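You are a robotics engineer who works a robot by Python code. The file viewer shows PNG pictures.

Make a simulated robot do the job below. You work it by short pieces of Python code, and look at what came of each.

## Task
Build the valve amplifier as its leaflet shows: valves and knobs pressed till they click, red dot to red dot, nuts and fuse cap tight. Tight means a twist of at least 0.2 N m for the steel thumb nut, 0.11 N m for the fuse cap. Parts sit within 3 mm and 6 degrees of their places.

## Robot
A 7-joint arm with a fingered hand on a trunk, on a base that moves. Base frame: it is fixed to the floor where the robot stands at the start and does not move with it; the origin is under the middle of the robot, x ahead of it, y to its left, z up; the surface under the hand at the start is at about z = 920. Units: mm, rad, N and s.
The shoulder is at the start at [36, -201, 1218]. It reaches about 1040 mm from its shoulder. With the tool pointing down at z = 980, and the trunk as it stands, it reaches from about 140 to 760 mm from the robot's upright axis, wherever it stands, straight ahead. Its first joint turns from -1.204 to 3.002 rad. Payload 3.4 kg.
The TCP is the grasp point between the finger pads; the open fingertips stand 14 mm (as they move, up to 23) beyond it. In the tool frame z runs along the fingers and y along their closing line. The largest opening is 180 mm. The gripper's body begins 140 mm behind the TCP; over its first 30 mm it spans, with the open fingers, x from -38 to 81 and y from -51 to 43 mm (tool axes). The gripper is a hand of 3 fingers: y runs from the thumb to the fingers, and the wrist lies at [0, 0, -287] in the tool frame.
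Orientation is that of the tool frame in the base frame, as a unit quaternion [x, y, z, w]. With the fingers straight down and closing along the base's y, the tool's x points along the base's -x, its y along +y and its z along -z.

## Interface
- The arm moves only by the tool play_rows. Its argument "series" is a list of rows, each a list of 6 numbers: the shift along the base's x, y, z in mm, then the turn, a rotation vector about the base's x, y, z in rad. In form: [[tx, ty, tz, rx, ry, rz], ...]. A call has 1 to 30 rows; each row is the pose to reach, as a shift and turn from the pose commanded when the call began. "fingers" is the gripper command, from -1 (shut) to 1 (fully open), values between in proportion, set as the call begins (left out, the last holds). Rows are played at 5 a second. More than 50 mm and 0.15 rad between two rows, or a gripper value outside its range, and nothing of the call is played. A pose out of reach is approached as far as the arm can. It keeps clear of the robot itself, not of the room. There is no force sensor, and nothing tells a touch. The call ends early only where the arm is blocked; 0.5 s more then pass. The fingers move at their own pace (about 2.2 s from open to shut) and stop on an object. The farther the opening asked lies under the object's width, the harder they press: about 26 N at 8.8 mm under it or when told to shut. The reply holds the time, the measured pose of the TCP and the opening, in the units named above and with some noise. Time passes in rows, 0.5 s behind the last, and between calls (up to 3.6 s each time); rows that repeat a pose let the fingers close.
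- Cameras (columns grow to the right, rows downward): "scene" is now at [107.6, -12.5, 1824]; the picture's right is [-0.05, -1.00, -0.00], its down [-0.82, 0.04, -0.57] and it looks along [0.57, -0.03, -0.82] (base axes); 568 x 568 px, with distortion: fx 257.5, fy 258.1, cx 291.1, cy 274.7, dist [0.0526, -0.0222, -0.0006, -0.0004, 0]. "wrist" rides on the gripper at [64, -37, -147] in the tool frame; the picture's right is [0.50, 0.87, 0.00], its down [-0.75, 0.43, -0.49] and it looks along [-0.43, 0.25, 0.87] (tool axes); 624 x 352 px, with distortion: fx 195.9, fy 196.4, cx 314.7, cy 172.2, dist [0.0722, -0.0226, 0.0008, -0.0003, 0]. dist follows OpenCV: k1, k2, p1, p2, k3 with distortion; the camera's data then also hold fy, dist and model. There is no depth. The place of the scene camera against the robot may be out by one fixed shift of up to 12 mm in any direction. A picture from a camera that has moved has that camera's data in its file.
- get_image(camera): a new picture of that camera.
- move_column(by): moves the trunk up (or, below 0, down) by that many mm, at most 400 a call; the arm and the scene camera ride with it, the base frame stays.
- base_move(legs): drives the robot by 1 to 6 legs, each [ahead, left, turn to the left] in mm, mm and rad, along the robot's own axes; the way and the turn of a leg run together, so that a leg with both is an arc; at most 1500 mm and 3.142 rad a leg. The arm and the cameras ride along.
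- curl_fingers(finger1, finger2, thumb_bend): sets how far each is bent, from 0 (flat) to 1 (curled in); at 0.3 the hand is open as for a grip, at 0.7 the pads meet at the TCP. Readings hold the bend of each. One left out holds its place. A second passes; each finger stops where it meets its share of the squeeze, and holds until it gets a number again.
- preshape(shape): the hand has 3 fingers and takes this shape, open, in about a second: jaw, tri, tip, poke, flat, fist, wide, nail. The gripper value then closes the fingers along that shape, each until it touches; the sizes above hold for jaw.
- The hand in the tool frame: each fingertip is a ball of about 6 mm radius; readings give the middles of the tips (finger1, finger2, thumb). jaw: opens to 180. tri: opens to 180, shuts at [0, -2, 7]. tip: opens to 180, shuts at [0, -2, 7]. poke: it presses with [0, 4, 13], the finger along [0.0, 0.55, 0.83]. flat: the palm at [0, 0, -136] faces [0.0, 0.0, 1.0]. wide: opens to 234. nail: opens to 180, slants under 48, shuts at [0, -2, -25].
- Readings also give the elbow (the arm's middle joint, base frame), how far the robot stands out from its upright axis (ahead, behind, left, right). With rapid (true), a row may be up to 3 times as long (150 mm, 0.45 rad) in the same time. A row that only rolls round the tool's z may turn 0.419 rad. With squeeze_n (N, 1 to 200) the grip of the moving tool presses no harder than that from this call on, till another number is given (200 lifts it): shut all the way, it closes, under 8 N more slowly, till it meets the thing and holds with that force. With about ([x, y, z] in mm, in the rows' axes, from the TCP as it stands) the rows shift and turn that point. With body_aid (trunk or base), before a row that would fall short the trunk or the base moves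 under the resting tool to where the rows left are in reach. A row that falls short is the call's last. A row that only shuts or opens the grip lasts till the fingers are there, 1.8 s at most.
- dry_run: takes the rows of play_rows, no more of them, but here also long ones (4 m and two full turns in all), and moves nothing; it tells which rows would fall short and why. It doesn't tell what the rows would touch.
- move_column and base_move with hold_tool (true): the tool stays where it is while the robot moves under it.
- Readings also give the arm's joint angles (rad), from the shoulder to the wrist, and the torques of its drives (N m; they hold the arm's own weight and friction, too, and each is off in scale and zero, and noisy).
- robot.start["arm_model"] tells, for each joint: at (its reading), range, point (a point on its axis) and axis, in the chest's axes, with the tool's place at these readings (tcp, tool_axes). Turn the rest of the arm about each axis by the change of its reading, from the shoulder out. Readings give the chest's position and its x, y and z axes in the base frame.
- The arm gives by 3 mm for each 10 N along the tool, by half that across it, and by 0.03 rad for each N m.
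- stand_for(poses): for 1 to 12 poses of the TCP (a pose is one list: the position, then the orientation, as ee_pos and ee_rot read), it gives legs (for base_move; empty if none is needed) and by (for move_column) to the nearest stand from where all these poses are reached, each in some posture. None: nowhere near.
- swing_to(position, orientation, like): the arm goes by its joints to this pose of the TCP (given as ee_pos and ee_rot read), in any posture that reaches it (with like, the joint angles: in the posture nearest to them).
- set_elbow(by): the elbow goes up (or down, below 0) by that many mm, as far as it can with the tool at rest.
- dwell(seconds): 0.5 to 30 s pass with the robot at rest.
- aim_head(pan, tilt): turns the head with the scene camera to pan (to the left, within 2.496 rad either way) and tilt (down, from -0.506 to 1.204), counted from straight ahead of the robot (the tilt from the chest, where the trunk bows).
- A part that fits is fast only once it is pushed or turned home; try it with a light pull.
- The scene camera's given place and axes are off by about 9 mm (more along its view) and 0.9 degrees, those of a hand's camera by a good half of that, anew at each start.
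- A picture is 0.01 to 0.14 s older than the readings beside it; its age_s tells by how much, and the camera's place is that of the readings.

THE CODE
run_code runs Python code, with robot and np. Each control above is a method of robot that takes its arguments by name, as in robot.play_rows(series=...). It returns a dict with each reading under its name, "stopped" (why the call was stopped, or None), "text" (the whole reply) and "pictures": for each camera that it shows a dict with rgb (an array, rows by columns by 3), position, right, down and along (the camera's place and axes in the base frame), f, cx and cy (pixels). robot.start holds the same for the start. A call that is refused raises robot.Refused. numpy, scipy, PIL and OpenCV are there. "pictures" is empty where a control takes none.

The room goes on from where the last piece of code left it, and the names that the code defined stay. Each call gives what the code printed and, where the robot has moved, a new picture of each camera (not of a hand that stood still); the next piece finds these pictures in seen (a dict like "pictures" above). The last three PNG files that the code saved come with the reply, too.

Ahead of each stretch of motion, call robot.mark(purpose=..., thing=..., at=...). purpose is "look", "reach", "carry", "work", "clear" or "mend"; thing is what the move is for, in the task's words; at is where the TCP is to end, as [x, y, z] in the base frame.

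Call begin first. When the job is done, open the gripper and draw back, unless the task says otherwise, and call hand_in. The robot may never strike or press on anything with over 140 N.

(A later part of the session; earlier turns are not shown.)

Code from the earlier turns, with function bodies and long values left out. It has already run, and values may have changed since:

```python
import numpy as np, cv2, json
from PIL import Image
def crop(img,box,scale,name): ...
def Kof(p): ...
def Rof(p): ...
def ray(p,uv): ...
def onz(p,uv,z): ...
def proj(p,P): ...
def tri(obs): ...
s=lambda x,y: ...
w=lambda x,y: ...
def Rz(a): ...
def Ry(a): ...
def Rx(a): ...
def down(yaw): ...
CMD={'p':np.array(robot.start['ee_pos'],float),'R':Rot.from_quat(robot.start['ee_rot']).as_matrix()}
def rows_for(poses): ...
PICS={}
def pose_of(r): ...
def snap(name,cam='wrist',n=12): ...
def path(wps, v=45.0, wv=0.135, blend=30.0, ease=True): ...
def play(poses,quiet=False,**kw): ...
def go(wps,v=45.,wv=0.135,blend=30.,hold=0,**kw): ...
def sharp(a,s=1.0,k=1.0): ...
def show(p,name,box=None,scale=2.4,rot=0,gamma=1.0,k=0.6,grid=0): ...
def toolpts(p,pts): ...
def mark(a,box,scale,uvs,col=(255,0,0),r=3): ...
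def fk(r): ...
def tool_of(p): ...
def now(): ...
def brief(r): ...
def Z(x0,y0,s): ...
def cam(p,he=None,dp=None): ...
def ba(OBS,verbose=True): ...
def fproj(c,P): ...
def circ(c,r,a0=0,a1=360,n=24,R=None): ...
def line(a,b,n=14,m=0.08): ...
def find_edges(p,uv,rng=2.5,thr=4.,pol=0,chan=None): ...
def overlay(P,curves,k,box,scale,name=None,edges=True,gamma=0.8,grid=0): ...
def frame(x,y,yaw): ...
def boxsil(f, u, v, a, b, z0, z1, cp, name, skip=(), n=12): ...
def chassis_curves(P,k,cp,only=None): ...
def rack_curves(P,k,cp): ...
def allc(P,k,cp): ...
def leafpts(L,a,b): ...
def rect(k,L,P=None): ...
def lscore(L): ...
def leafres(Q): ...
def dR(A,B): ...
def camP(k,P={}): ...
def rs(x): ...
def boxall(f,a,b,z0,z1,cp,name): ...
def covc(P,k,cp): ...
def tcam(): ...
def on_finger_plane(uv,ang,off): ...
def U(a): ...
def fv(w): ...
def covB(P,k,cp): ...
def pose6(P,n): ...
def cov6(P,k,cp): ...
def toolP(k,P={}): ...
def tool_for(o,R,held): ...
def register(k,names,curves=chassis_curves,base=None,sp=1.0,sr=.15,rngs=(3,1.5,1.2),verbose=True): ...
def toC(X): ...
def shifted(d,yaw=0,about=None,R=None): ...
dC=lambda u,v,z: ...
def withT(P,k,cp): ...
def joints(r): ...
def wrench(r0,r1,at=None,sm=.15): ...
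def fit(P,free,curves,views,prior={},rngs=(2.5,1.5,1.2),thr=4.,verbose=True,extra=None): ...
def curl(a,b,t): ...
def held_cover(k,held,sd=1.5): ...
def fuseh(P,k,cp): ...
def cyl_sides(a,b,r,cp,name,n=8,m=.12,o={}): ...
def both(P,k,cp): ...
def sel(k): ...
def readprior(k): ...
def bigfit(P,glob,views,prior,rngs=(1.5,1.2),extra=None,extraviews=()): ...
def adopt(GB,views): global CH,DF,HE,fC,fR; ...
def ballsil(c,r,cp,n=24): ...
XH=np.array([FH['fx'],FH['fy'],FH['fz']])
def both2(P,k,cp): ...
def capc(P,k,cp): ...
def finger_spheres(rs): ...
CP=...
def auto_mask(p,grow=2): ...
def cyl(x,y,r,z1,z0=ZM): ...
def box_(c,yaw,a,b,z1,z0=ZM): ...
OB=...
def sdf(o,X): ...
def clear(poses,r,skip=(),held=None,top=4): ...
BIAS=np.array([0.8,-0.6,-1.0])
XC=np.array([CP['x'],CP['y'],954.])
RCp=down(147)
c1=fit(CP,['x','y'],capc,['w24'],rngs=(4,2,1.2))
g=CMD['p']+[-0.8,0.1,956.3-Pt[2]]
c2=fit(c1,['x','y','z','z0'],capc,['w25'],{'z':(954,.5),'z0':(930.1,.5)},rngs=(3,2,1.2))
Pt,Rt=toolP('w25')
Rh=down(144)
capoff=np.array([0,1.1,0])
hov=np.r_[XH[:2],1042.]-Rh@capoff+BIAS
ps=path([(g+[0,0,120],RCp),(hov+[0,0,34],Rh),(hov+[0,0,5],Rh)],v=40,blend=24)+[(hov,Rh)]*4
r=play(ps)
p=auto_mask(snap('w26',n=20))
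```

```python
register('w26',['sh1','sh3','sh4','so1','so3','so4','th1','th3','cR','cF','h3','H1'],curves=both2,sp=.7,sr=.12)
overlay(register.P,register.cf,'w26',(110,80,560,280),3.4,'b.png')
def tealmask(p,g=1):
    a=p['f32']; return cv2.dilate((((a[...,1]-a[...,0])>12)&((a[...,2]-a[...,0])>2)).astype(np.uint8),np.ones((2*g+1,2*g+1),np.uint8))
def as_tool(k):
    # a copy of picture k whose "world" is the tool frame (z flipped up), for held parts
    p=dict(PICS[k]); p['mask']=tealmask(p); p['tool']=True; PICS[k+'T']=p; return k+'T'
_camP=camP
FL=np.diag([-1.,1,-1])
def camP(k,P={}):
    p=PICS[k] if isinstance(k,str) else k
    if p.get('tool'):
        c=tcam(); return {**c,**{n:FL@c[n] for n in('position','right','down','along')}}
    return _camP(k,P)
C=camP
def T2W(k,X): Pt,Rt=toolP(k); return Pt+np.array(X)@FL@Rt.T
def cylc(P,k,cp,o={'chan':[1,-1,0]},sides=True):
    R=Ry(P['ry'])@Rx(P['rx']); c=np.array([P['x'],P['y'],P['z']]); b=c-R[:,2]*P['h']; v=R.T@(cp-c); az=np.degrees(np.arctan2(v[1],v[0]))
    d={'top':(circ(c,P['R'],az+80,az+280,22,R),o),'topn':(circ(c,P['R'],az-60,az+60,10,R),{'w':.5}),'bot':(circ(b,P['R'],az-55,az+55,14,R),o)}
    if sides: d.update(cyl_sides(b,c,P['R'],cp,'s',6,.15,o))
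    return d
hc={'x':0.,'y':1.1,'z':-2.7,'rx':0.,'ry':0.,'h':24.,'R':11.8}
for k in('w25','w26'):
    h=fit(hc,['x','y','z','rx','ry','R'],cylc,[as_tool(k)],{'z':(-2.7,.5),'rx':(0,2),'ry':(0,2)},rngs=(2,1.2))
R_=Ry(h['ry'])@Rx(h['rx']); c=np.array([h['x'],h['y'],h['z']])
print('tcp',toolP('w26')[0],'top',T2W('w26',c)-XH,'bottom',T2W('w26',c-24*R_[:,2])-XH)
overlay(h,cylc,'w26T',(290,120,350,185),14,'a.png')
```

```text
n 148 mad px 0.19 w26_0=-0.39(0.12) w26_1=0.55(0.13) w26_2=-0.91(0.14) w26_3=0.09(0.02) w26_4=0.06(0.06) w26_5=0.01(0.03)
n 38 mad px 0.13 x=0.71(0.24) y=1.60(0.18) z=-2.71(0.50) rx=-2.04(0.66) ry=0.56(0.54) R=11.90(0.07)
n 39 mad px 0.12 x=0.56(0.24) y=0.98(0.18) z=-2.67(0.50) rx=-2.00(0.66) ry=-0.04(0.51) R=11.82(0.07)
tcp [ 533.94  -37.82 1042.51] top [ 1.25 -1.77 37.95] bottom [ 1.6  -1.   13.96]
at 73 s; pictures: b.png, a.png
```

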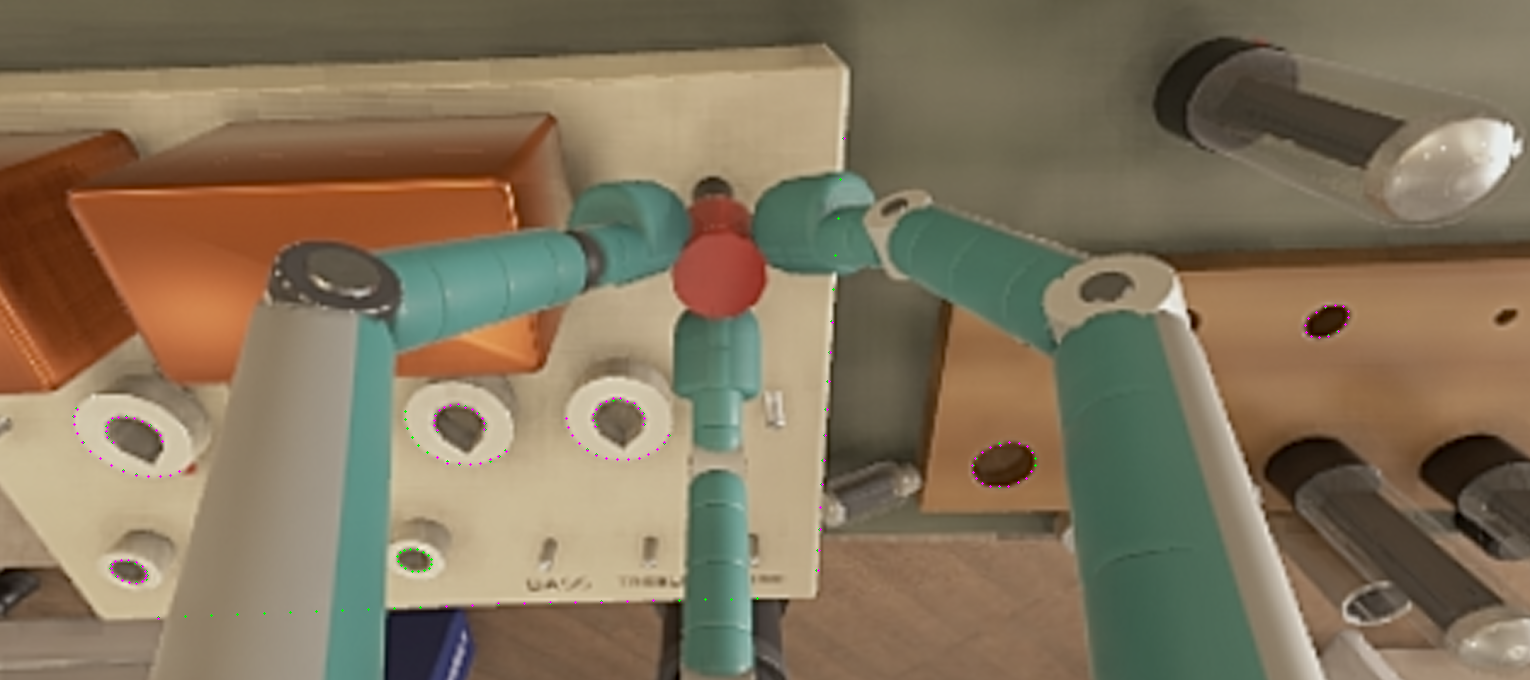

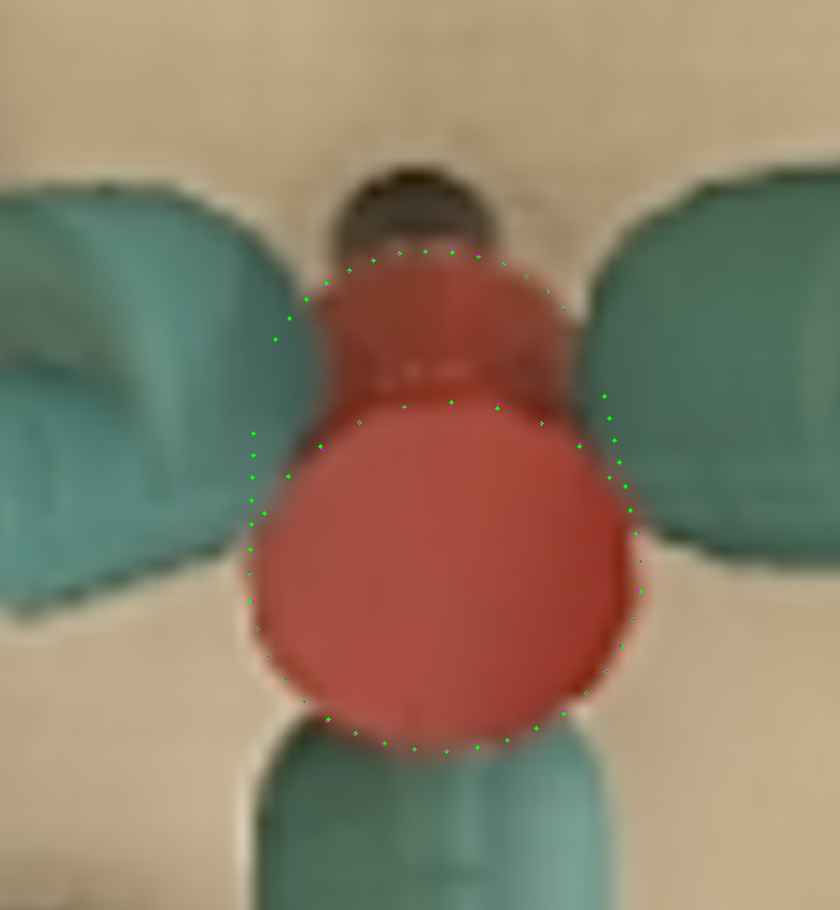

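```python
g=CMD['p']+[-1.3,0.8,-11]
r=play([(g+[0,0,8],Rh),(g+[0,0,2],Rh),(g,Rh),(g,Rh)]); r27=r
p=auto_mask(snap('w27',n=20))
RG=['sh1','sh3','sh4','so1','so3','so4','th1','th3','cR','cF','h3','H1']
register('w27',RG,curves=both2,sp=.7,sr=.12)
def capnow(k,h):
    h=fit(h,['x','y','z','rx','ry'],cylc,[as_tool(k)],{'z':(h['z'],1.),'rx':(0,2),'ry':(0,2)},rngs=(2,1.2))
    R_=Ry(h['ry'])@Rx(h['rx']); c=np.array([h['x'],h['y'],h['z']]); print('tcp',toolP(k)[0],'top',T2W(k,c)-XH,'bottom',T2W(k,c-24*R_[:,2])-XH); return h
h=capnow('w27',h)
```

```text
t 74.4 stop None tcp [ 532.01  -34.58 1030.87] dp [0.22 0.83 0.87] drot [0.07 0.21 0.27] w 20.0 bend [0.66, 0.67, 0.66]
   tips [[12.9, 7.4, 5.9], [-12.9, 7.1, 5.1], [0.3, -14.7, 6.8]] q [1.747, 0.496, -1.496, 1.541, -1.461, 1.71, 0.112] tau [23.6, -1.0, 10.58, -0.38, 0.69, -0.25, 0.0] roll [2.967, -2.967]
n 140 mad px 0.19 w27_0=-0.03(0.11) w27_1=-1.02(0.12) w27_2=0.77(0.13) w27_3=0.11(0.02) w27_4=0.17(0.06) w27_5=0.05(0.03)
n 40 mad px 0.12 x=0.73(0.28) y=0.65(0.21) z=-2.65(0.55) rx=-1.67(0.67) ry=0.13(0.51)
tcp [ 531.99  -35.6  1031.64] top [-0.65  0.81 27.11] bottom [-0.36  1.42  3.12]
at 74 s; pictures: scene, wrist
```

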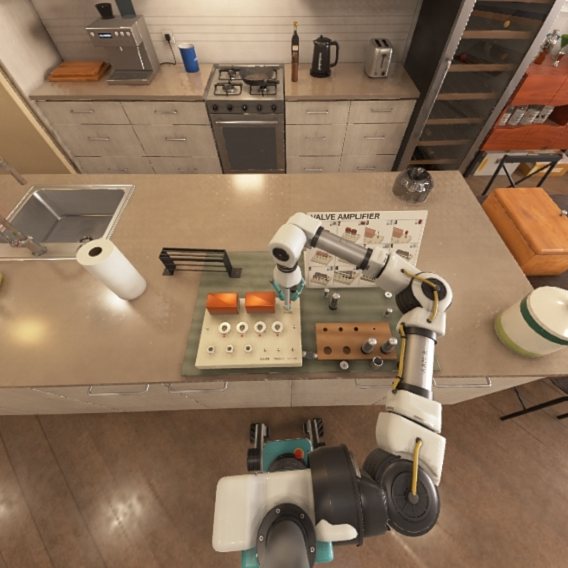

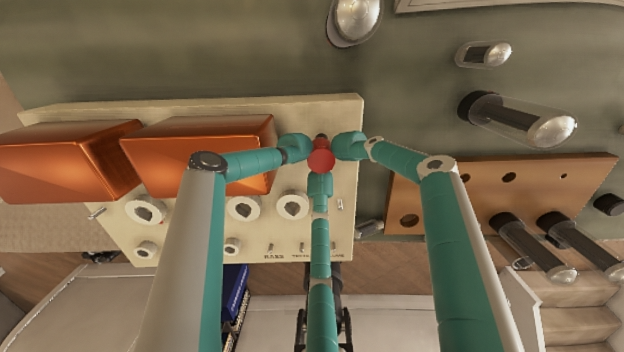

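```python
g=CMD['p']+[0.3,-1.1,0]
r=play([(g-[0,0,z],Rh) for z in (1,3,6,9,9)]); print(wrench(r27,r,XH)[0])
p=auto_mask(snap('w28',n=20)); register('w28',RG,curves=both2,sp=.7,sr=.12); h=capnow('w28',h)
```

```text
t 75.5 stop None tcp [ 533.01  -37.02 1023.09] dp [ 0.92 -0.51  2.09] drot [0.15 0.28 0.23] w 20.0 bend [0.66, 0.67, 0.66]
   tips [[12.9, 7.4, 5.9], [-12.9, 7.1, 5.1], [0.3, -14.7, 6.8]] q [1.733, 0.501, -1.501, 1.55, -1.471, 1.698, 0.113] tau [24.05, -0.51, 10.66, -0.8, 0.46, -0.43, -0.04] roll [2.793, -2.967]
[-1.07  0.   -0.25 -0.02 -0.02 -0.03]
n 135 mad px 0.18 w28_0=-1.38(0.11) w28_1=0.40(0.11) w28_2=-0.27(0.12) w28_3=0.05(0.02) w28_4=0.05(0.06) w28_5=0.08(0.03)
n 39 mad px 0.13 x=0.79(0.29) y=0.69(0.21) z=-2.73(0.56) rx=-1.12(0.66) ry=-0.30(0.52)
tcp [ 531.64  -36.63 1022.81] top [-1.06 -0.21 18.2 ] bottom [-1.03  0.32 -5.8 ]
at 75 s; pictures: scene, wrist
```

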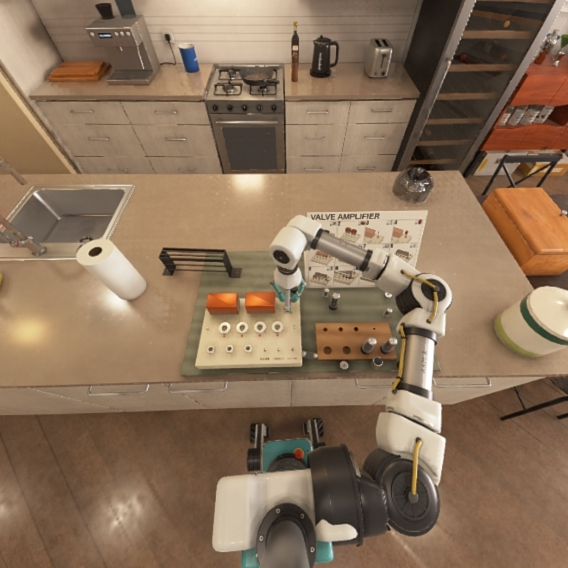

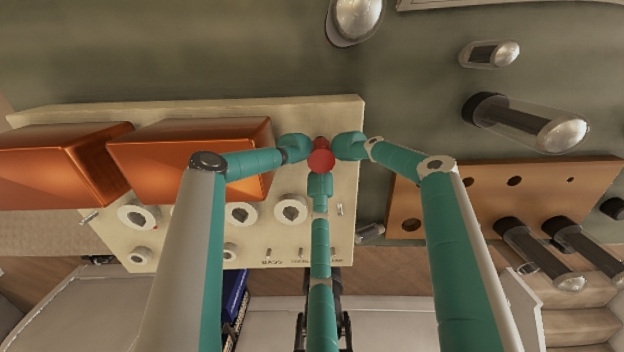

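```python
g=CMD['p']+[0.6,-0.1,0]
r=play([(g-[0,0,z],Rh) for z in (2.5,5,5)]); print(wrench(r27,r,XH)[0])
p=auto_mask(snap('w29',n=20)); register('w29',RG,curves=both2,sp=.7,sr=.12); h=capnow('w29',h)
```

```text
t 76.1 stop None tcp [ 533.11  -37.2  1022.5 ] dp [ 0.42 -0.59  6.5 ] drot [0.23 0.21 0.22] w 20.4 bend [0.66, 0.67, 0.66]
   tips [[12.9, 7.4, 5.9], [-12.9, 7.1, 5.1], [0.3, -14.7, 6.8]] q [1.731, 0.501, -1.501, 1.548, -1.473, 1.696, 0.11] tau [20.44, -1.21, 8.14, -1.14, -0.25, -0.84, -0.15] roll [2.793, -2.967]
[-2.56 -0.75  7.26 -0.02 -0.05 -0.13]
n 135 mad px 0.18 w29_0=-1.52(0.11) w29_1=0.35(0.11) w29_2=-1.11(0.12) w29_3=0.01(0.02) w29_4=0.11(0.06) w29_5=0.08(0.03)
n 38 mad px 0.15 x=1.16(0.29) y=0.44(0.20) z=-2.07(0.56) rx=0.39(0.63) ry=0.43(0.54)
tcp [ 531.59  -36.85 1021.39] top [-1.26 -0.02 17.44] bottom [-1.34 -0.16 -6.56]
at 76 s; pictures: scene, wrist
```

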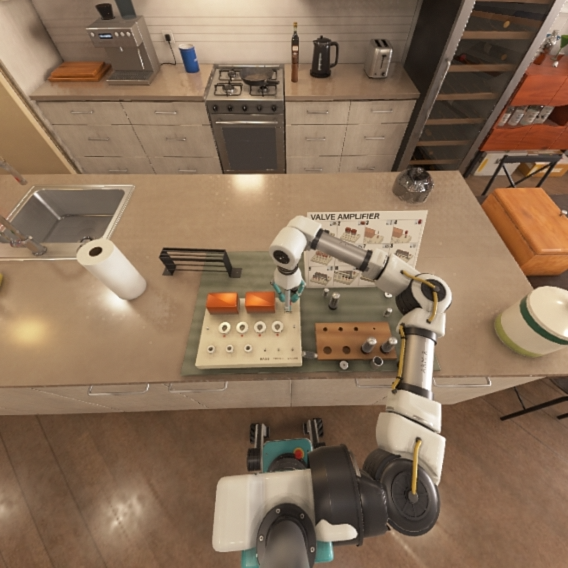

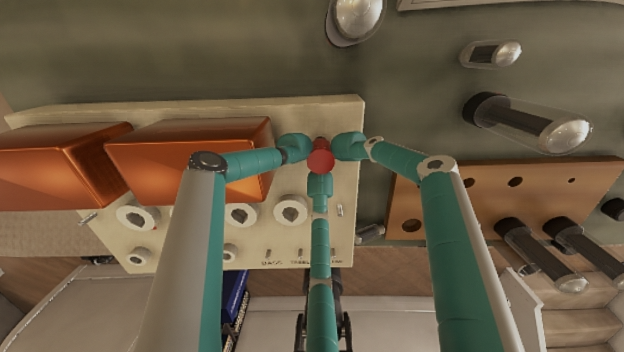

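```python
robot.mark(purpose='work',thing='fuse cap',at=CMD['p'].tolist())
g=CMD['p']+[0,0,1.2]
r=play([(g,down(a)) for a in (138,130,122,114,106,98,90,84)]); print(wrench(r27,r,XH)[0])
p=auto_mask(snap('w30',n=20)); RG2=['sh','so','th','cR','cF','h','H1']
register('w30',['sh4','so4','th','cR','cF','H1'],curves=both2,sp=.7,sr=.12); h=capnow('w30',h)
overlay(register.P,register.cf,'w30',(170,0,560,280),3.8,'b.png')
```

```text
t 78.2 stop None tcp [ 531.04  -36.34 1022.3 ] dp [-1.65  0.28  5.1 ] drot [ 0.39  0.06 -0.08] w 20.5 bend [0.66, 0.67, 0.65]
   tips [[14.3, 7.5, 4.9], [-12.1, 7.4, 5.7], [0.3, -14.7, 6.8]] q [1.744, 0.503, -1.515, 1.555, -1.464, 1.682, 1.168] tau [22.04, -1.42, 8.98, -0.57, 0.48, -0.52, -0.04] roll [1.745, -4.014]
[-0.48 -0.73  4.02 -0.01 -0.03 -0.03]
n 107 mad px 0.31 w30_0=-0.15(0.13) w30_1=-0.60(0.13) w30_2=-0.54(0.22) w30_3=0.22(0.03) w30_4=-0.19(0.07) w30_5=0.06(0.03)
n 38 mad px 0.14 x=-0.07(0.30) y=-0.50(0.21) z=-1.16(0.56) rx=0.68(0.63) ry=0.30(0.55)
tcp [ 530.89  -36.93 1021.76] top [-0.27 -0.54 18.7 ] bottom [-0.51 -0.38 -5.3 ]
at 78 s; pictures: scene, wrist, b.png
```

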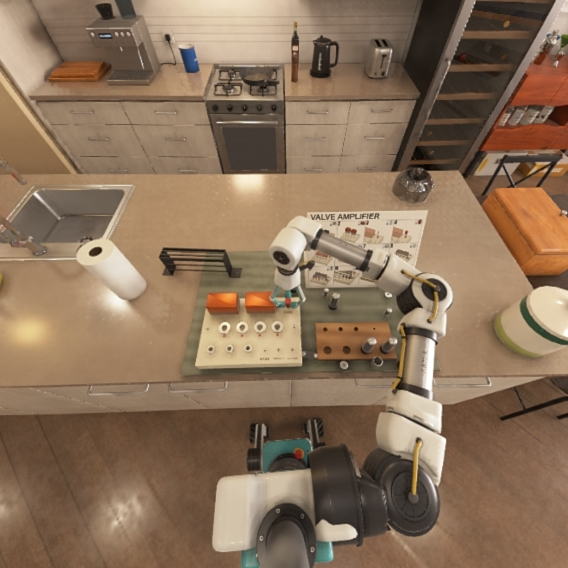

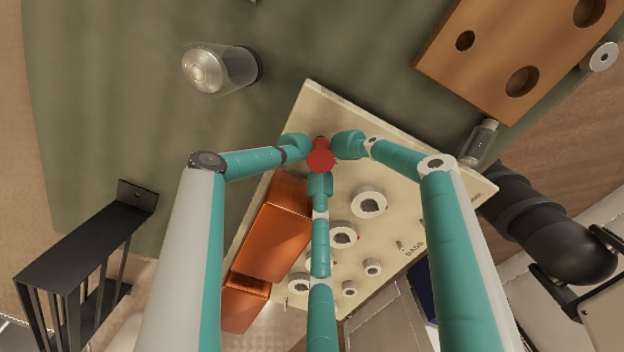

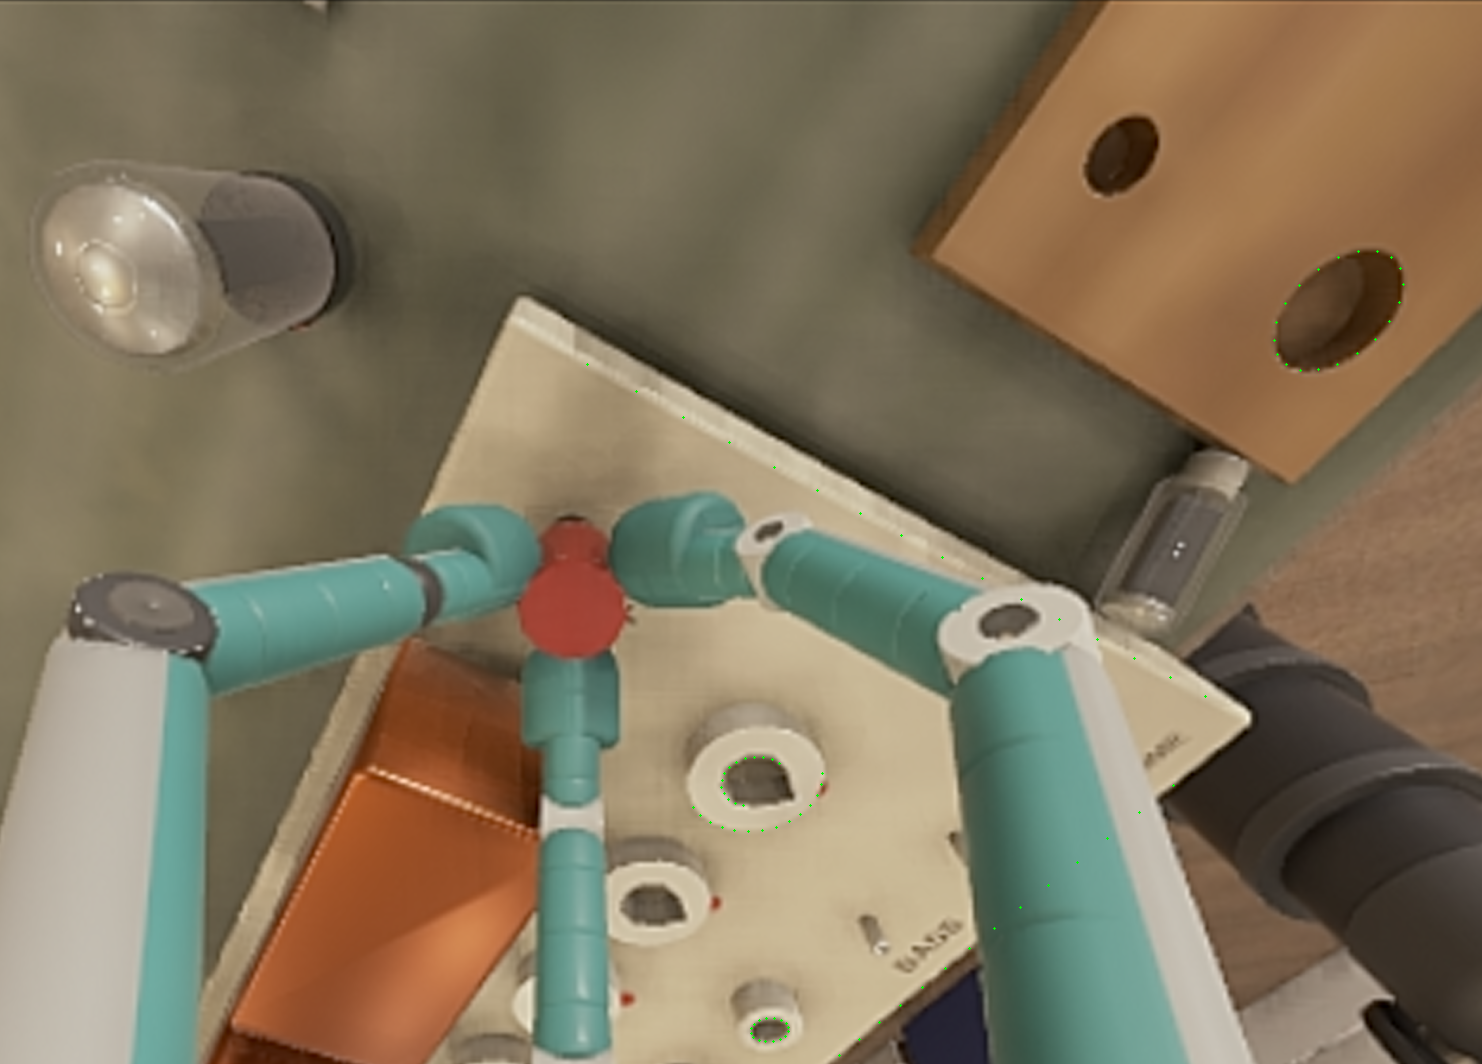

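```python
r=play([(g,down(a)) for a in (78,70,62,54,46,36,24,12,0,-10)]); print(wrench(r27,r,XH)[0])
p=auto_mask(snap('w31',n=20))
register('w31',['T'],curves=both2,sp=.7,sr=.12) if False else None
show(p,'b.png'); print(now()[0], r['ee_pos'])
```

```text
t 80.7 stop None tcp [ 533.05  -35.84 1021.29] dp [0.35 0.77 4.09] drot [-0.09 -0.27  0.21] w 21.4 bend [0.67, 0.67, 0.65]
   tips [[13.0, 6.4, 6.0], [-13.0, 6.2, 5.8], [0.3, -15.9, 7.9]] q [1.78, 0.499, -1.585, 1.555, -1.438, 1.637, 2.803] tau [22.01, -1.44, 9.08, -0.67, 0.69, -0.33, -0.03] roll [0.175, -5.76]
[ 0.19 -0.4   3.41 -0.02 -0.06 -0.02]
[ 533.05  -35.84 1021.29] [531.8, -36.5, 1021.2]
at 81 s; pictures: scene, wrist, b.png
```

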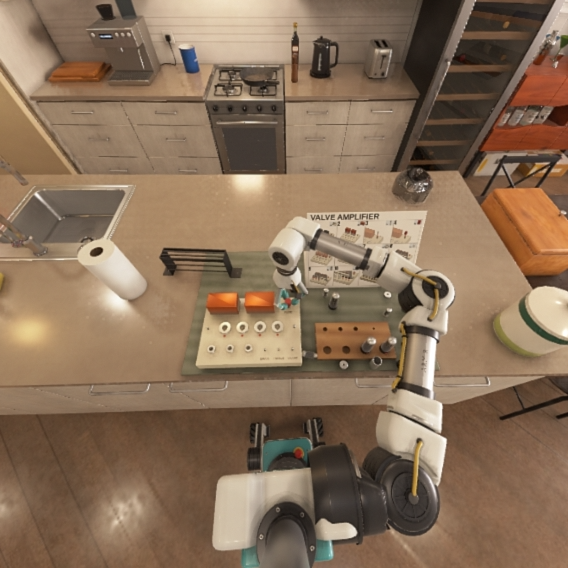

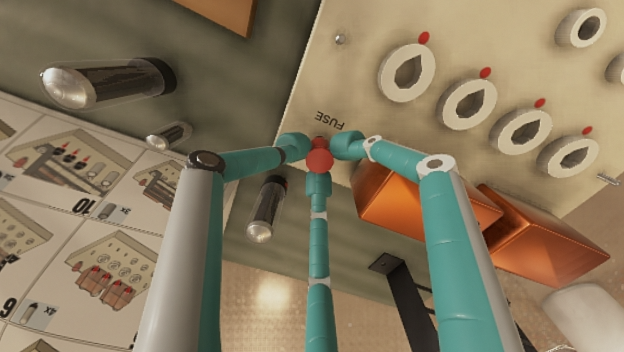

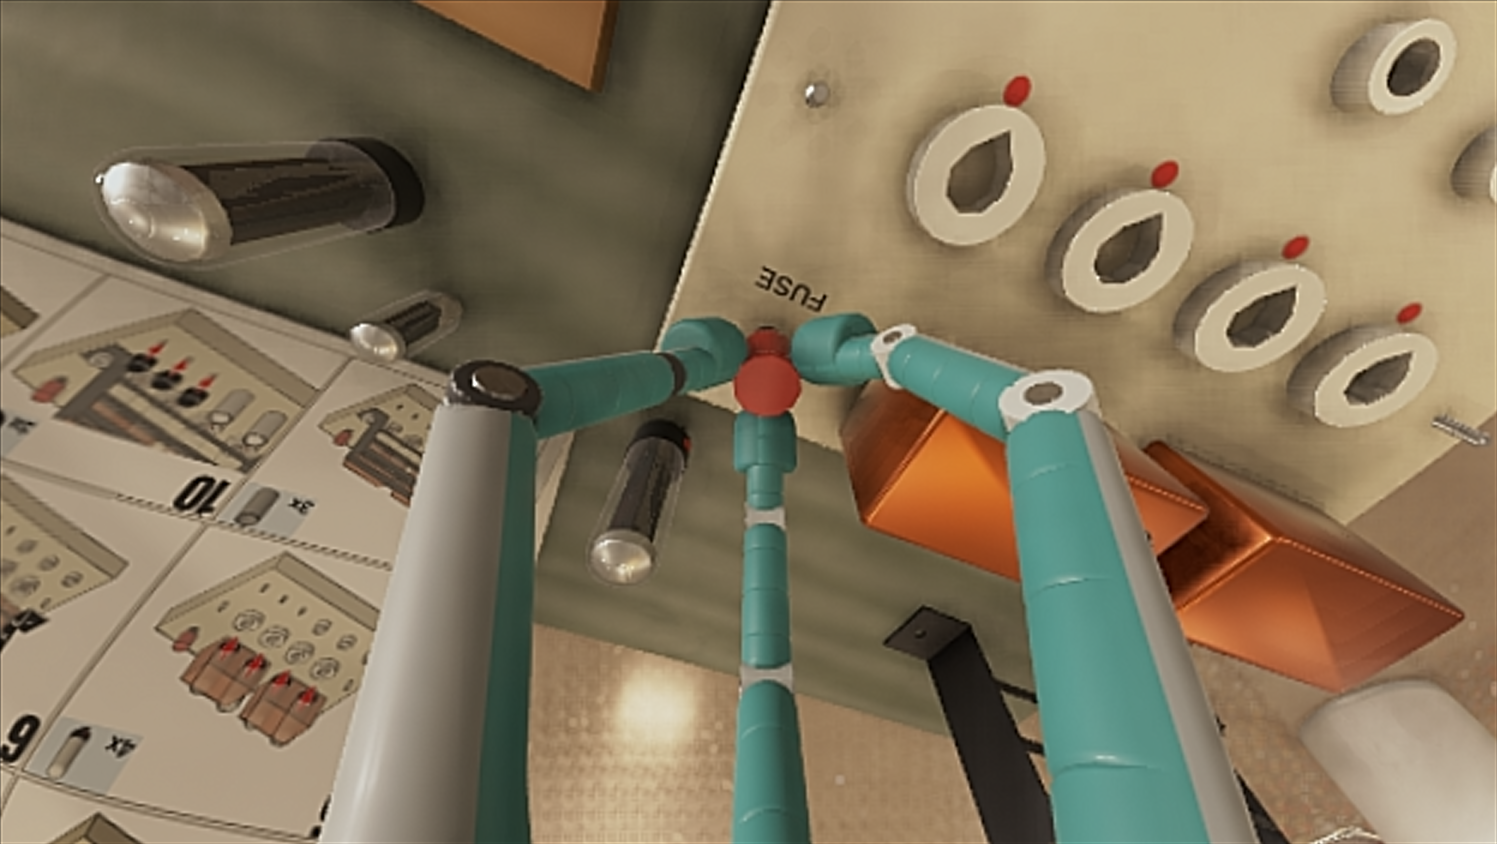

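```python
register('w31',['sh','so','d','th3'],curves=both2,sp=.7,sr=.12); h=capnow('w31',h)
g0=np.r_[XH[:2],0]+[0.5,-0.3,0]
at=lambda z:g0+[0,0,z]
back=[(at(1020.5),down(-10)),(at(1026),down(-10)),(at(1028),down(-8))]+[(at(1028),down(a)) for a in (10,33,56,79,102,125,142)]+[(at(1027),down(148)),(at(1022),down(148)),(at(1020.5),down(148))]
clear(back,20,skip=('cap','holder'))
```

```text
n 167 mad px 0.28 w31_0=-1.03(0.09) w31_1=0.72(0.11) w31_2=-0.42(0.29) w31_3=-0.01(0.05) w31_4=-0.14(0.07) w31_5=0.20(0.03)
n 40 mad px 0.17 x=0.78(0.29) y=-1.07(0.19) z=-1.51(0.55) rx=-0.05(0.63) ry=0.48(0.56)
tcp [ 532.02  -35.12 1020.86] top [ 0.97  0.2  17.46] bottom [ 0.94  0.17 -6.54]
clear [('cover2', (0.9, 12)), ('chassis', (27.5, 0)), ('bigB', (30.8, 6)), ('sock4', (41.2, 0))]
at 81 s; pictures: none, as the robot has not moved
```

```python
def clearrows(poses,r,name):
    S=finger_spheres([r]*3); return [round(float((sdf(OB[name],S[:,:3]@R.T+p+[0,0,1])-S[:,3]).min()),1) for p,R in poses]
print(clearrows(back,20,'cover2'))
for z in (1019,1021,1023,1028,1031): print(z,[clearrows([(at(z-1),down(57))],r,'cover2') for r in (14.5,20)])
```

```text
[14.8, 16.3, 17.3, 13.7, 5.7, 2.7, 5.2, 12.6, 16.0, 8.6, 6.3, 2.4, 1.5]
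1019 [[-1.1], [-4.4]]
1021 [[-0.2], [-2.6]]
1023 [[1.0], [-0.7]]
1028 [[5.0], [2.3]]
1031 [[7.7], [2.9]]
at 81 s; pictures: none, as the robot has not moved
```

```python
back=[(at(1019.5),down(-10)),(at(1021),down(-10)),(at(1030),down(-6))]+[(at(1030),down(a)) for a in (14,37,60,83,106,126,138)]+[(at(1024),down(138)),(at(1022),down(138))]
print(clearrows(back,20,'cover2'))
r=play(back,fingers=fv(28),quiet=True); r0=r
r=play([back[-1]]*3,fingers=-1,squeeze_n=15)
p=auto_mask(snap('w32',n=20)); register('w32',['sh3','sh4','so3','so4','th','cR','cF','h3','H1'],curves=both2,sp=.7,sr=.12); h=capnow('w32',{**h,'z':-3.})
```

```text
[14.6, 14.9, 18.4, 12.1, 5.0, 2.9, 6.3, 14.5, 15.6, 10.5, 7.3, 6.2]
t 84.9 stop None tcp [ 532.77  -36.92 1022.99] dp [ 0.63 -0.11  0.99] drot [ 0.2   0.11 -0.26] w 21.2 bend [0.66, 0.66, 0.65]
   tips [[14.6, 8.0, 7.0], [-13.5, 7.1, 7.0], [0.1, -15.5, 6.4]] q [1.731, 0.503, -1.496, 1.555, -1.473, 1.7, 0.229] tau [24.96, -0.88, 11.36, 0.15, 1.29, 0.12, -0.02] roll [2.793, -3.142]
n 109 mad px 0.23 w32_0=-1.60(0.13) w32_1=0.42(0.14) w32_2=-0.38(0.18) w32_3=-0.01(0.03) w32_4=0.13(0.07) w32_5=0.08(0.04)
n 43 mad px 0.11 x=0.67(0.28) y=0.24(0.20) z=-3.52(0.55) rx=0.56(0.58) ry=0.49(0.51)
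tcp [ 531.17  -36.5  1022.61] top [-1.14  0.29 17.2 ] bottom [-1.25  0.06 -6.8 ]
at 85 s; pictures: scene, wrist
```

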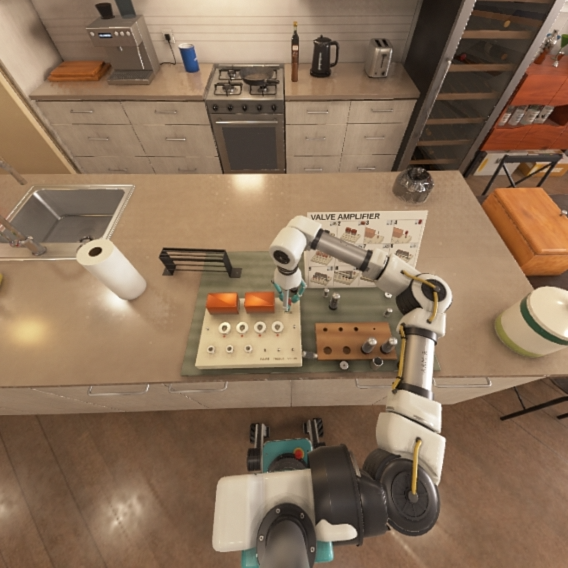

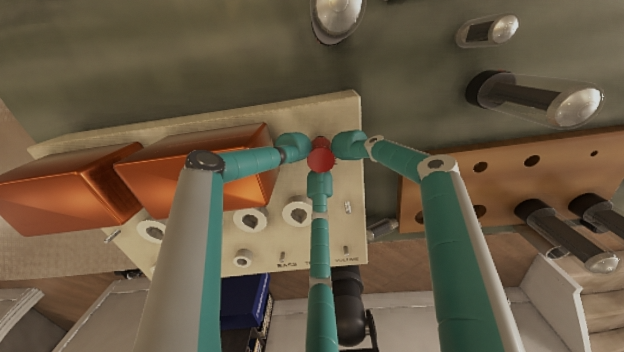

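```python
g=at(1018.5)
r=play([(g,down(a)) for a in (130,116,100,84,72,60,48,36,24)]); print(wrench(r27,r,XH)[0])
```

```text
t 87.3 stop None tcp [ 532.86  -37.07 1020.6 ] dp [ 0.72 -0.26  2.1 ] drot [ 0.02 -0.11 -0.07] w 22.3 bend [0.66, 0.67, 0.65]
   tips [[13.1, 7.4, 6.1], [-13.5, 7.1, 7.0], [0.9, -15.0, 5.6]] q [1.766, 0.503, -1.555, 1.557, -1.449, 1.658, 2.213] tau [23.28, -2.41, 10.79, -0.73, 1.0, -0.88, 0.0] roll [0.698, -5.061]
[-0.19 -2.34  0.65 -0.   -0.05  0.01]
at 87 s; pictures: scene, wrist
```

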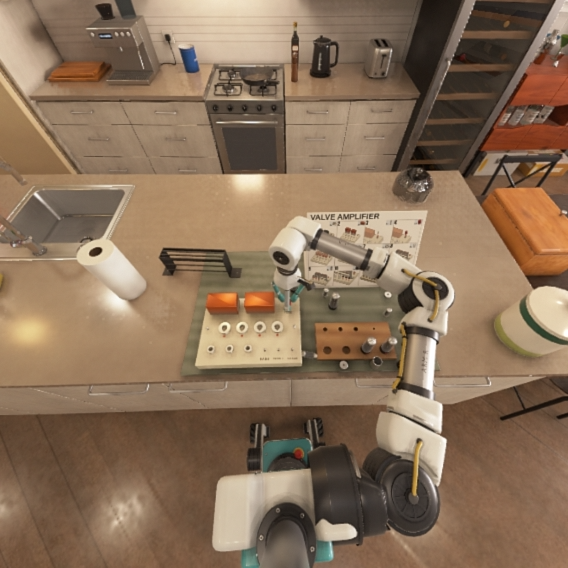

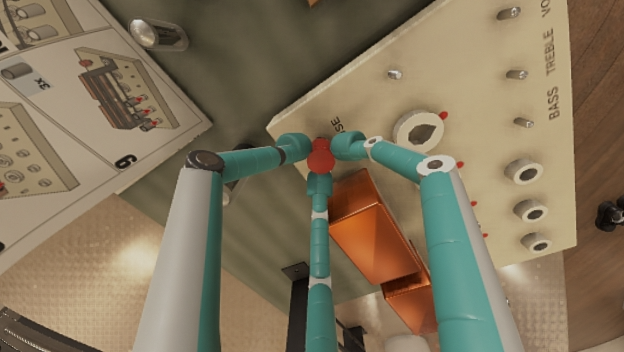

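```python
g=at(1017.5)
r=play([(g,down(a)) for a in (16,6,-4,-12)]); print(wrench(r27,r,XH)[0])
p=auto_mask(snap('w33',n=20)); register('w33',['sh','so','d','th3'],curves=both2,sp=.7,sr=.12); h=capnow('w33',h)
Image.fromarray(np.hstack([show(PICS[k],None,(295,120,345,180),12,gamma=.8,grid=10) for k in('w31','w33')])).save('a.png')
```

```text
t 88.6 stop None tcp [ 531.21  -35.91 1020.56] dp [-0.94  0.9   3.06] drot [ 0.17 -0.24  0.23] w 22.2 bend [0.67, 0.66, 0.65]
   tips [[10.7, 8.0, 6.5], [-13.8, 5.8, 7.1], [0.9, -15.0, 5.6]] q [1.777, 0.503, -1.569, 1.562, -1.442, 1.646, 2.841] tau [21.53, -2.16, 9.36, 0.09, 1.31, -0.81, -0.04] roll [0.175, -5.76]
[ 1.32 -2.72  3.97 -0.04 -0.05 -0.03]
n 167 mad px 0.23 w33_0=-0.91(0.10) w33_1=-0.28(0.11) w33_2=-0.39(0.29) w33_3=-0.08(0.05) w33_4=-0.07(0.07) w33_5=0.11(0.03)
n 38 mad px 0.15 x=2.51(0.34) y=0.52(0.21) z=-2.22(0.59) rx=-0.04(0.66) ry=0.51(0.63)
tcp [ 530.3   -36.19 1020.17] top [ 1.22  0.32 16.07] bottom [ 1.14  0.39 -7.93]
at 89 s; pictures: scene, wrist, a.png
```

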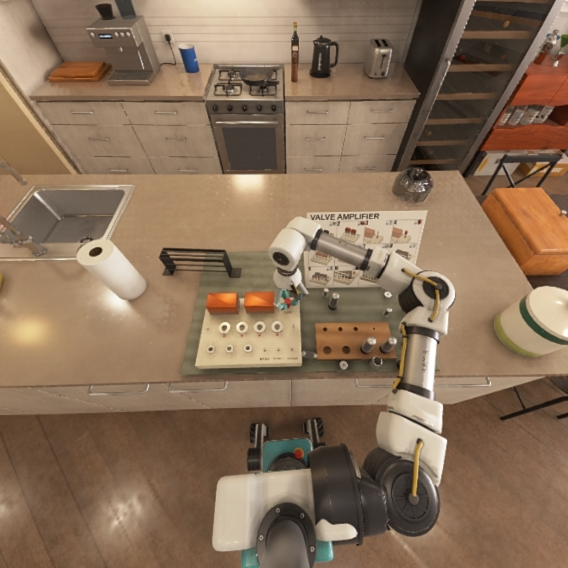

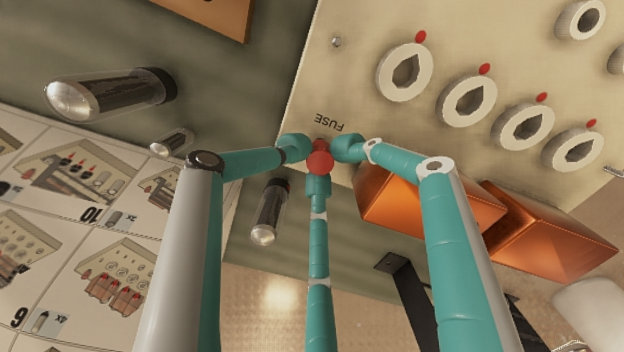

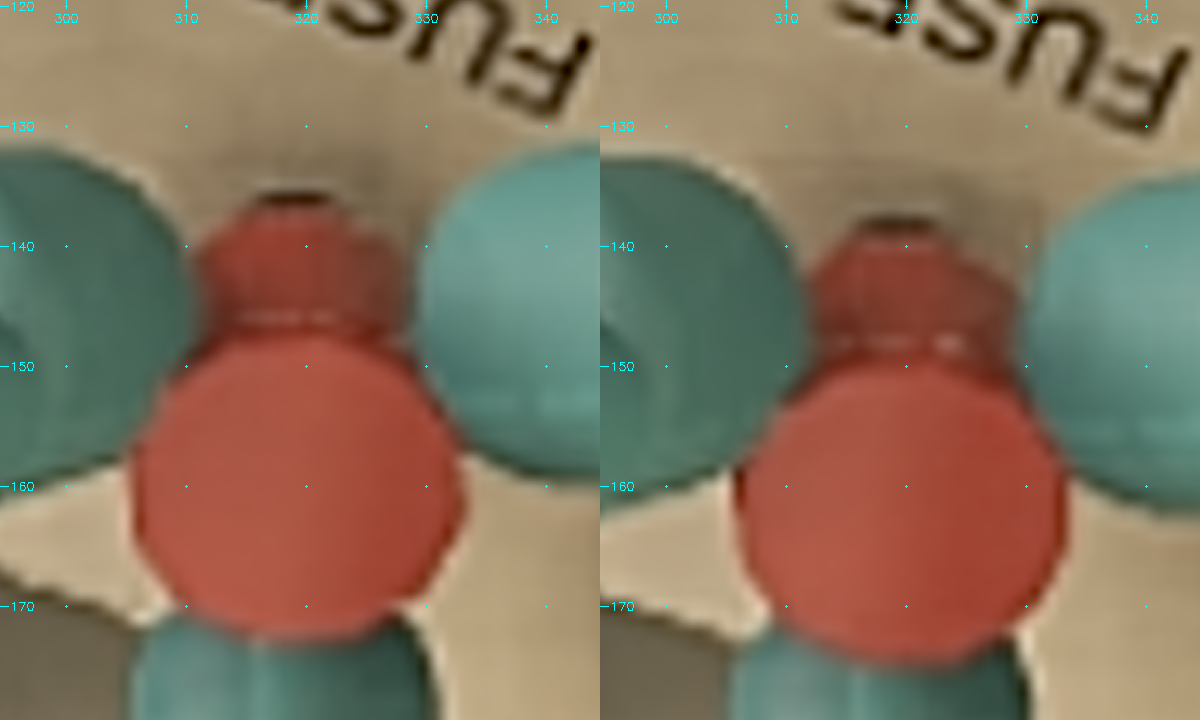

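```python
back=[(at(1019),down(-12)),(at(1021),down(-12)),(at(1030),down(-8))]+[(at(1030),down(a)) for a in np.r_[np.linspace(12,244,11),258]]+[(at(1023),down(258)),(at(1020.8),down(258))]
r=play(back,fingers=fv(28),quiet=True)
r=play([back[-1]]*3,fingers=-1,squeeze_n=15)
g=at(1018.5)
r=play([(g,down(a)) for a in (250,236,220,204,192,180,168,156,144)]); print(wrench(r27,r,XH)[0])
```

```text
t 93.5 stop None tcp [ 532.19  -36.02 1021.05] dp [0.04 0.79 0.25] drot [-0.06  0.3   0.06] w 20.0 bend [0.67, 0.66, 0.66]
   tips [[13.4, 6.6, 7.1], [-14.0, 8.0, 7.1], [-0.1, -13.8, 6.2]] q [1.688, 0.492, -1.431, 1.552, -1.515, 1.747, -1.864] tau [25.04, 0.78, 11.58, -0.62, 0.55, -0.1, -0.03] roll [4.887, -1.047]
t 95.8 stop None tcp [ 533.89  -36.63 1020.85] dp [1.75 0.18 2.35] drot [ 0.21  0.09 -0.36] w 20.8 bend [0.67, 0.66, 0.65]
   tips [[13.4, 6.6, 7.1], [-13.6, 8.5, 7.0], [-0.1, -13.8, 6.2]] q [1.712, 0.499, -1.47, 1.552, -1.492, 1.716, 0.126] tau [23.35, -1.42, 9.81, 0.51, 1.51, 0.24, -0.03] roll [2.793, -2.967]
[ 3.09  0.13  0.3  -0.   -0.01 -0.04]
at 96 s; pictures: scene, wrist
```

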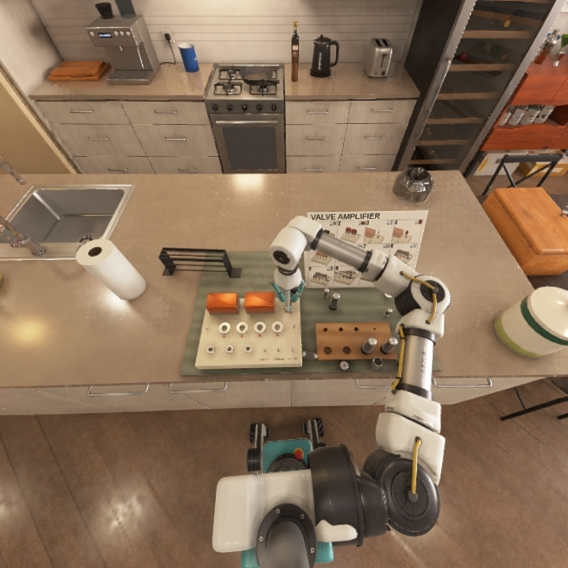

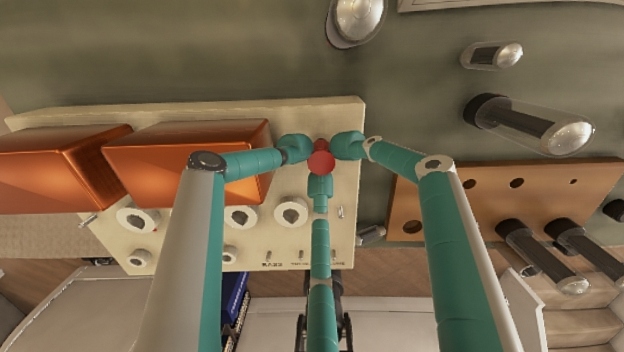

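```python
p=auto_mask(snap('w34',n=30)); register('w34',RG,curves=both2,sp=.7,sr=.12); h=capnow('w34',h)
def capworld(P,k,cp):
    c=np.array([XH[0]+P['dx'],XH[1]+P['dy'],P['z']]); az=np.degrees(np.arctan2(*(cp-c)[[1,0]])); o={'chan':[1,-1,0]}
    return {'top':(circ(c,P['R'],az+80,az+280,22),o),'topn':(circ(c,P['R'],az-60,az+60,10),{'w':.5}),'bot':(circ(c-[0,0,24],P['R'],az-55,az+55,14),o)}
for k in ('w29','w30','w31','w32','w33','w34'):
    m=PICS[k]['mask']; PICS[k]['mask']=tealmask(PICS[k]); q=fit({'dx':0,'dy':0,'z':1019.,'R':11.8},['z','R'],capworld,[k],rngs=(2,1.2)); PICS[k]['mask']=m
Image.fromarray(np.hstack([show(PICS[k],None,(300,120,340,180),12,gamma=.8,grid=10) for k in('w29','w32','w34')])).save('a.png')
```

```text
n 134 mad px 0.16 w34_0=-1.12(0.10) w34_1=0.05(0.11) w34_2=-0.91(0.12) w34_3=0.05(0.02) w34_4=0.13(0.06) w34_5=0.49(0.03)
n 40 mad px 0.12 x=2.03(0.28) y=1.48(0.21) z=-2.26(0.54) rx=-0.34(0.71) ry=0.11(0.55)
tcp [ 532.78  -36.58 1019.94] top [-1.39 -0.08 15.79] bottom [-1.36  0.12 -8.21]
n 40 mad px 0.15 z=1021.95(0.14) R=11.58(0.05)
n 36 mad px 0.56 z=1020.18(0.18) R=11.95(0.06)
n 40 mad px 0.20 z=1021.32(0.14) R=11.62(0.05)
n 43 mad px 0.11 z=1021.54(0.14) R=11.57(0.05)
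n 40 mad px 0.15 z=1020.46(0.14) R=11.61(0.05)
n 37 mad px 0.18 z=1020.41(0.15) R=11.56(0.05)
at 96 s; pictures: a.png
```

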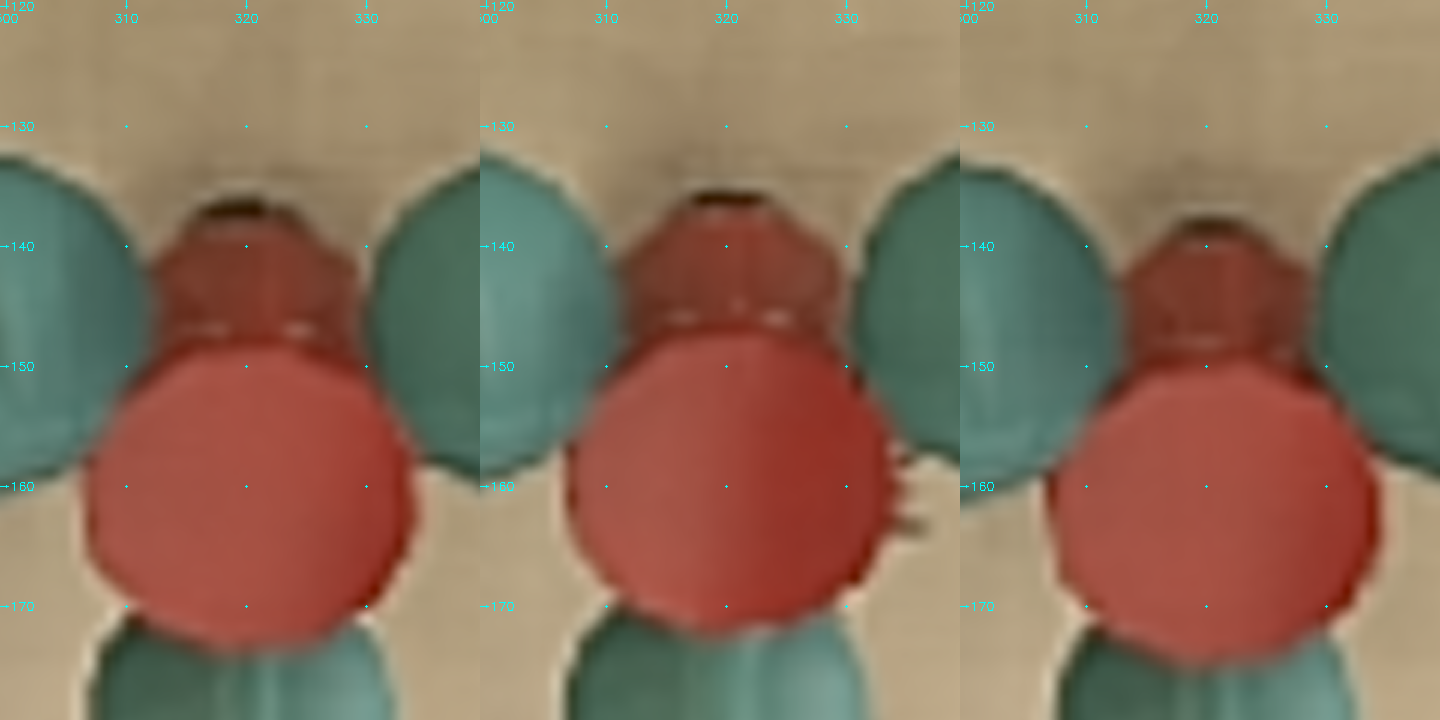

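```python
def facets(k,ns=(10,12,14,16,18,20,24)):
    kk=as_tool(k); hh=fit({**h,'z':0.,'R':11.6,'rx':0.,'ry':0.,'x':0,'y':0},['x','y','R'],lambda P,k,cp:{n:v for n,v in cylc(P,k,cp).items() if n[:3]=='top'},[kk],rngs=(4,2,1.2),verbose=False)
    c=C(kk); p=dict(PICS[kk]); p.pop('mask'); ang=np.arange(0,360,3.); X=circ([hh['x'],hh['y'],0],hh['R'],n=120); e,n,ok,st=find_edges(p,fproj(c,X),1.2,2,chan=[1,-1,0])
    P=np.array([onz(c,q,0) for q in e])[:,:2]-[hh['x'],hh['y']]; rr=np.hypot(*P.T); a=np.arctan2(P[:,1],P[:,0]); ok&=st>np.percentile(st[ok],25)
    out={}
    for m in ns:
        A=np.c_[np.ones(120),*[f(j*a) for j in (1,2,3,4,m) for f in (np.cos,np.sin)]][ok]; x=np.linalg.lstsq(A,rr[ok],rcond=None)[0]; out[m]=(round(float(np.hypot(*x[-2:])),2),round(float(np.degrees(np.arctan2(x[-1],x[-2]))/m%(360/m)),1))
    return out
for k in ('w25','w26','w28','w29','w30','w31','w32','w33','w34'): print(k,facets(k))
```

```text
w25 {10: (0.06, 32.1), 12: (0.07, 21.1), 14: (0.01, 9.6), 16: (0.01, 19.2), 18: (0.02, 9.3), 20: (0.0, 11.8), 24: (0.01, 8.9)}
w26 {10: (0.05, 31.4), 12: (0.06, 22.8), 14: (0.02, 10.0), 16: (0.03, 19.0), 18: (0.01, 5.5), 20: (0.02, 11.0), 24: (0.02, 3.8)}
w28 {10: (0.07, 32.2), 12: (0.11, 20.1), 14: (0.02, 7.7), 16: (0.02, 16.6), 18: (0.02, 9.1), 20: (0.01, 8.7), 24: (0.01, 7.3)}
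w29 {10: (0.07, 32.1), 12: (0.09, 20.6), 14: (0.01, 14.7), 16: (0.02, 15.5), 18: (0.01, 13.9), 20: (0.03, 9.4), 24: (0.02, 3.0)}
w30 {10: (0.07, 35.7), 12: (0.1, 23.0), 14: (0.03, 14.1), 16: (0.01, 15.8), 18: (0.01, 7.8), 20: (0.01, 7.4), 24: (0.02, 6.1)}
w31 {10: (0.07, 31.2), 12: (0.1, 19.4), 14: (0.01, 10.2), 16: (0.02, 13.3), 18: (0.0, 16.0), 20: (0.01, 10.7), 24: (0.01, 5.0)}
w32 {10: (0.07, 32.5), 12: (0.07, 21.6), 14: (0.02, 4.4), 16: (0.01, 19.4), 18: (0.02, 7.2), 20: (0.01, 13.6), 24: (0.01, 6.5)}
w33 {10: (0.07, 27.2), 12: (0.07, 17.7), 14: (0.01, 10.7), 16: (0.01, 22.1), 18: (0.01, 17.8), 20: (0.0, 5.8), 24: (0.0, 5.2)}
w34 {10: (0.07, 31.3), 12: (0.06, 19.9), 14: (0.02, 14.3), 16: (0.02, 13.0), 18: (0.02, 4.7), 20: (0.0, 1.6), 24: (0.01, 0.4)}
at 96 s; pictures: none, as the robot has not moved
```

```python
g=at(1018.0)+[-0.5,0,0]
r=play([(g,down(a)) for a in (136,122,106,90,76,62,48,36,24)]); print(wrench(r27,r,XH)[0])
```

```text
t 98.1 stop None tcp [ 531.09  -37.71 1020.3 ] dp [-0.56 -0.91  2.3 ] drot [ 0.16 -0.04 -0.06] w 20.5 bend [0.67, 0.66, 0.65]
   tips [[12.2, 7.0, 5.9], [-14.2, 7.2, 7.0], [-0.1, -13.8, 6.2]] q [1.74, 0.504, -1.517, 1.562, -1.471, 1.681, 2.22] tau [23.31, -2.52, 10.68, -0.68, 1.19, -0.69, -0.03] roll [0.698, -5.061]
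[ 0.55 -2.06  0.36 -0.   -0.06 -0.02]
at 98 s; pictures: scene, wrist
```

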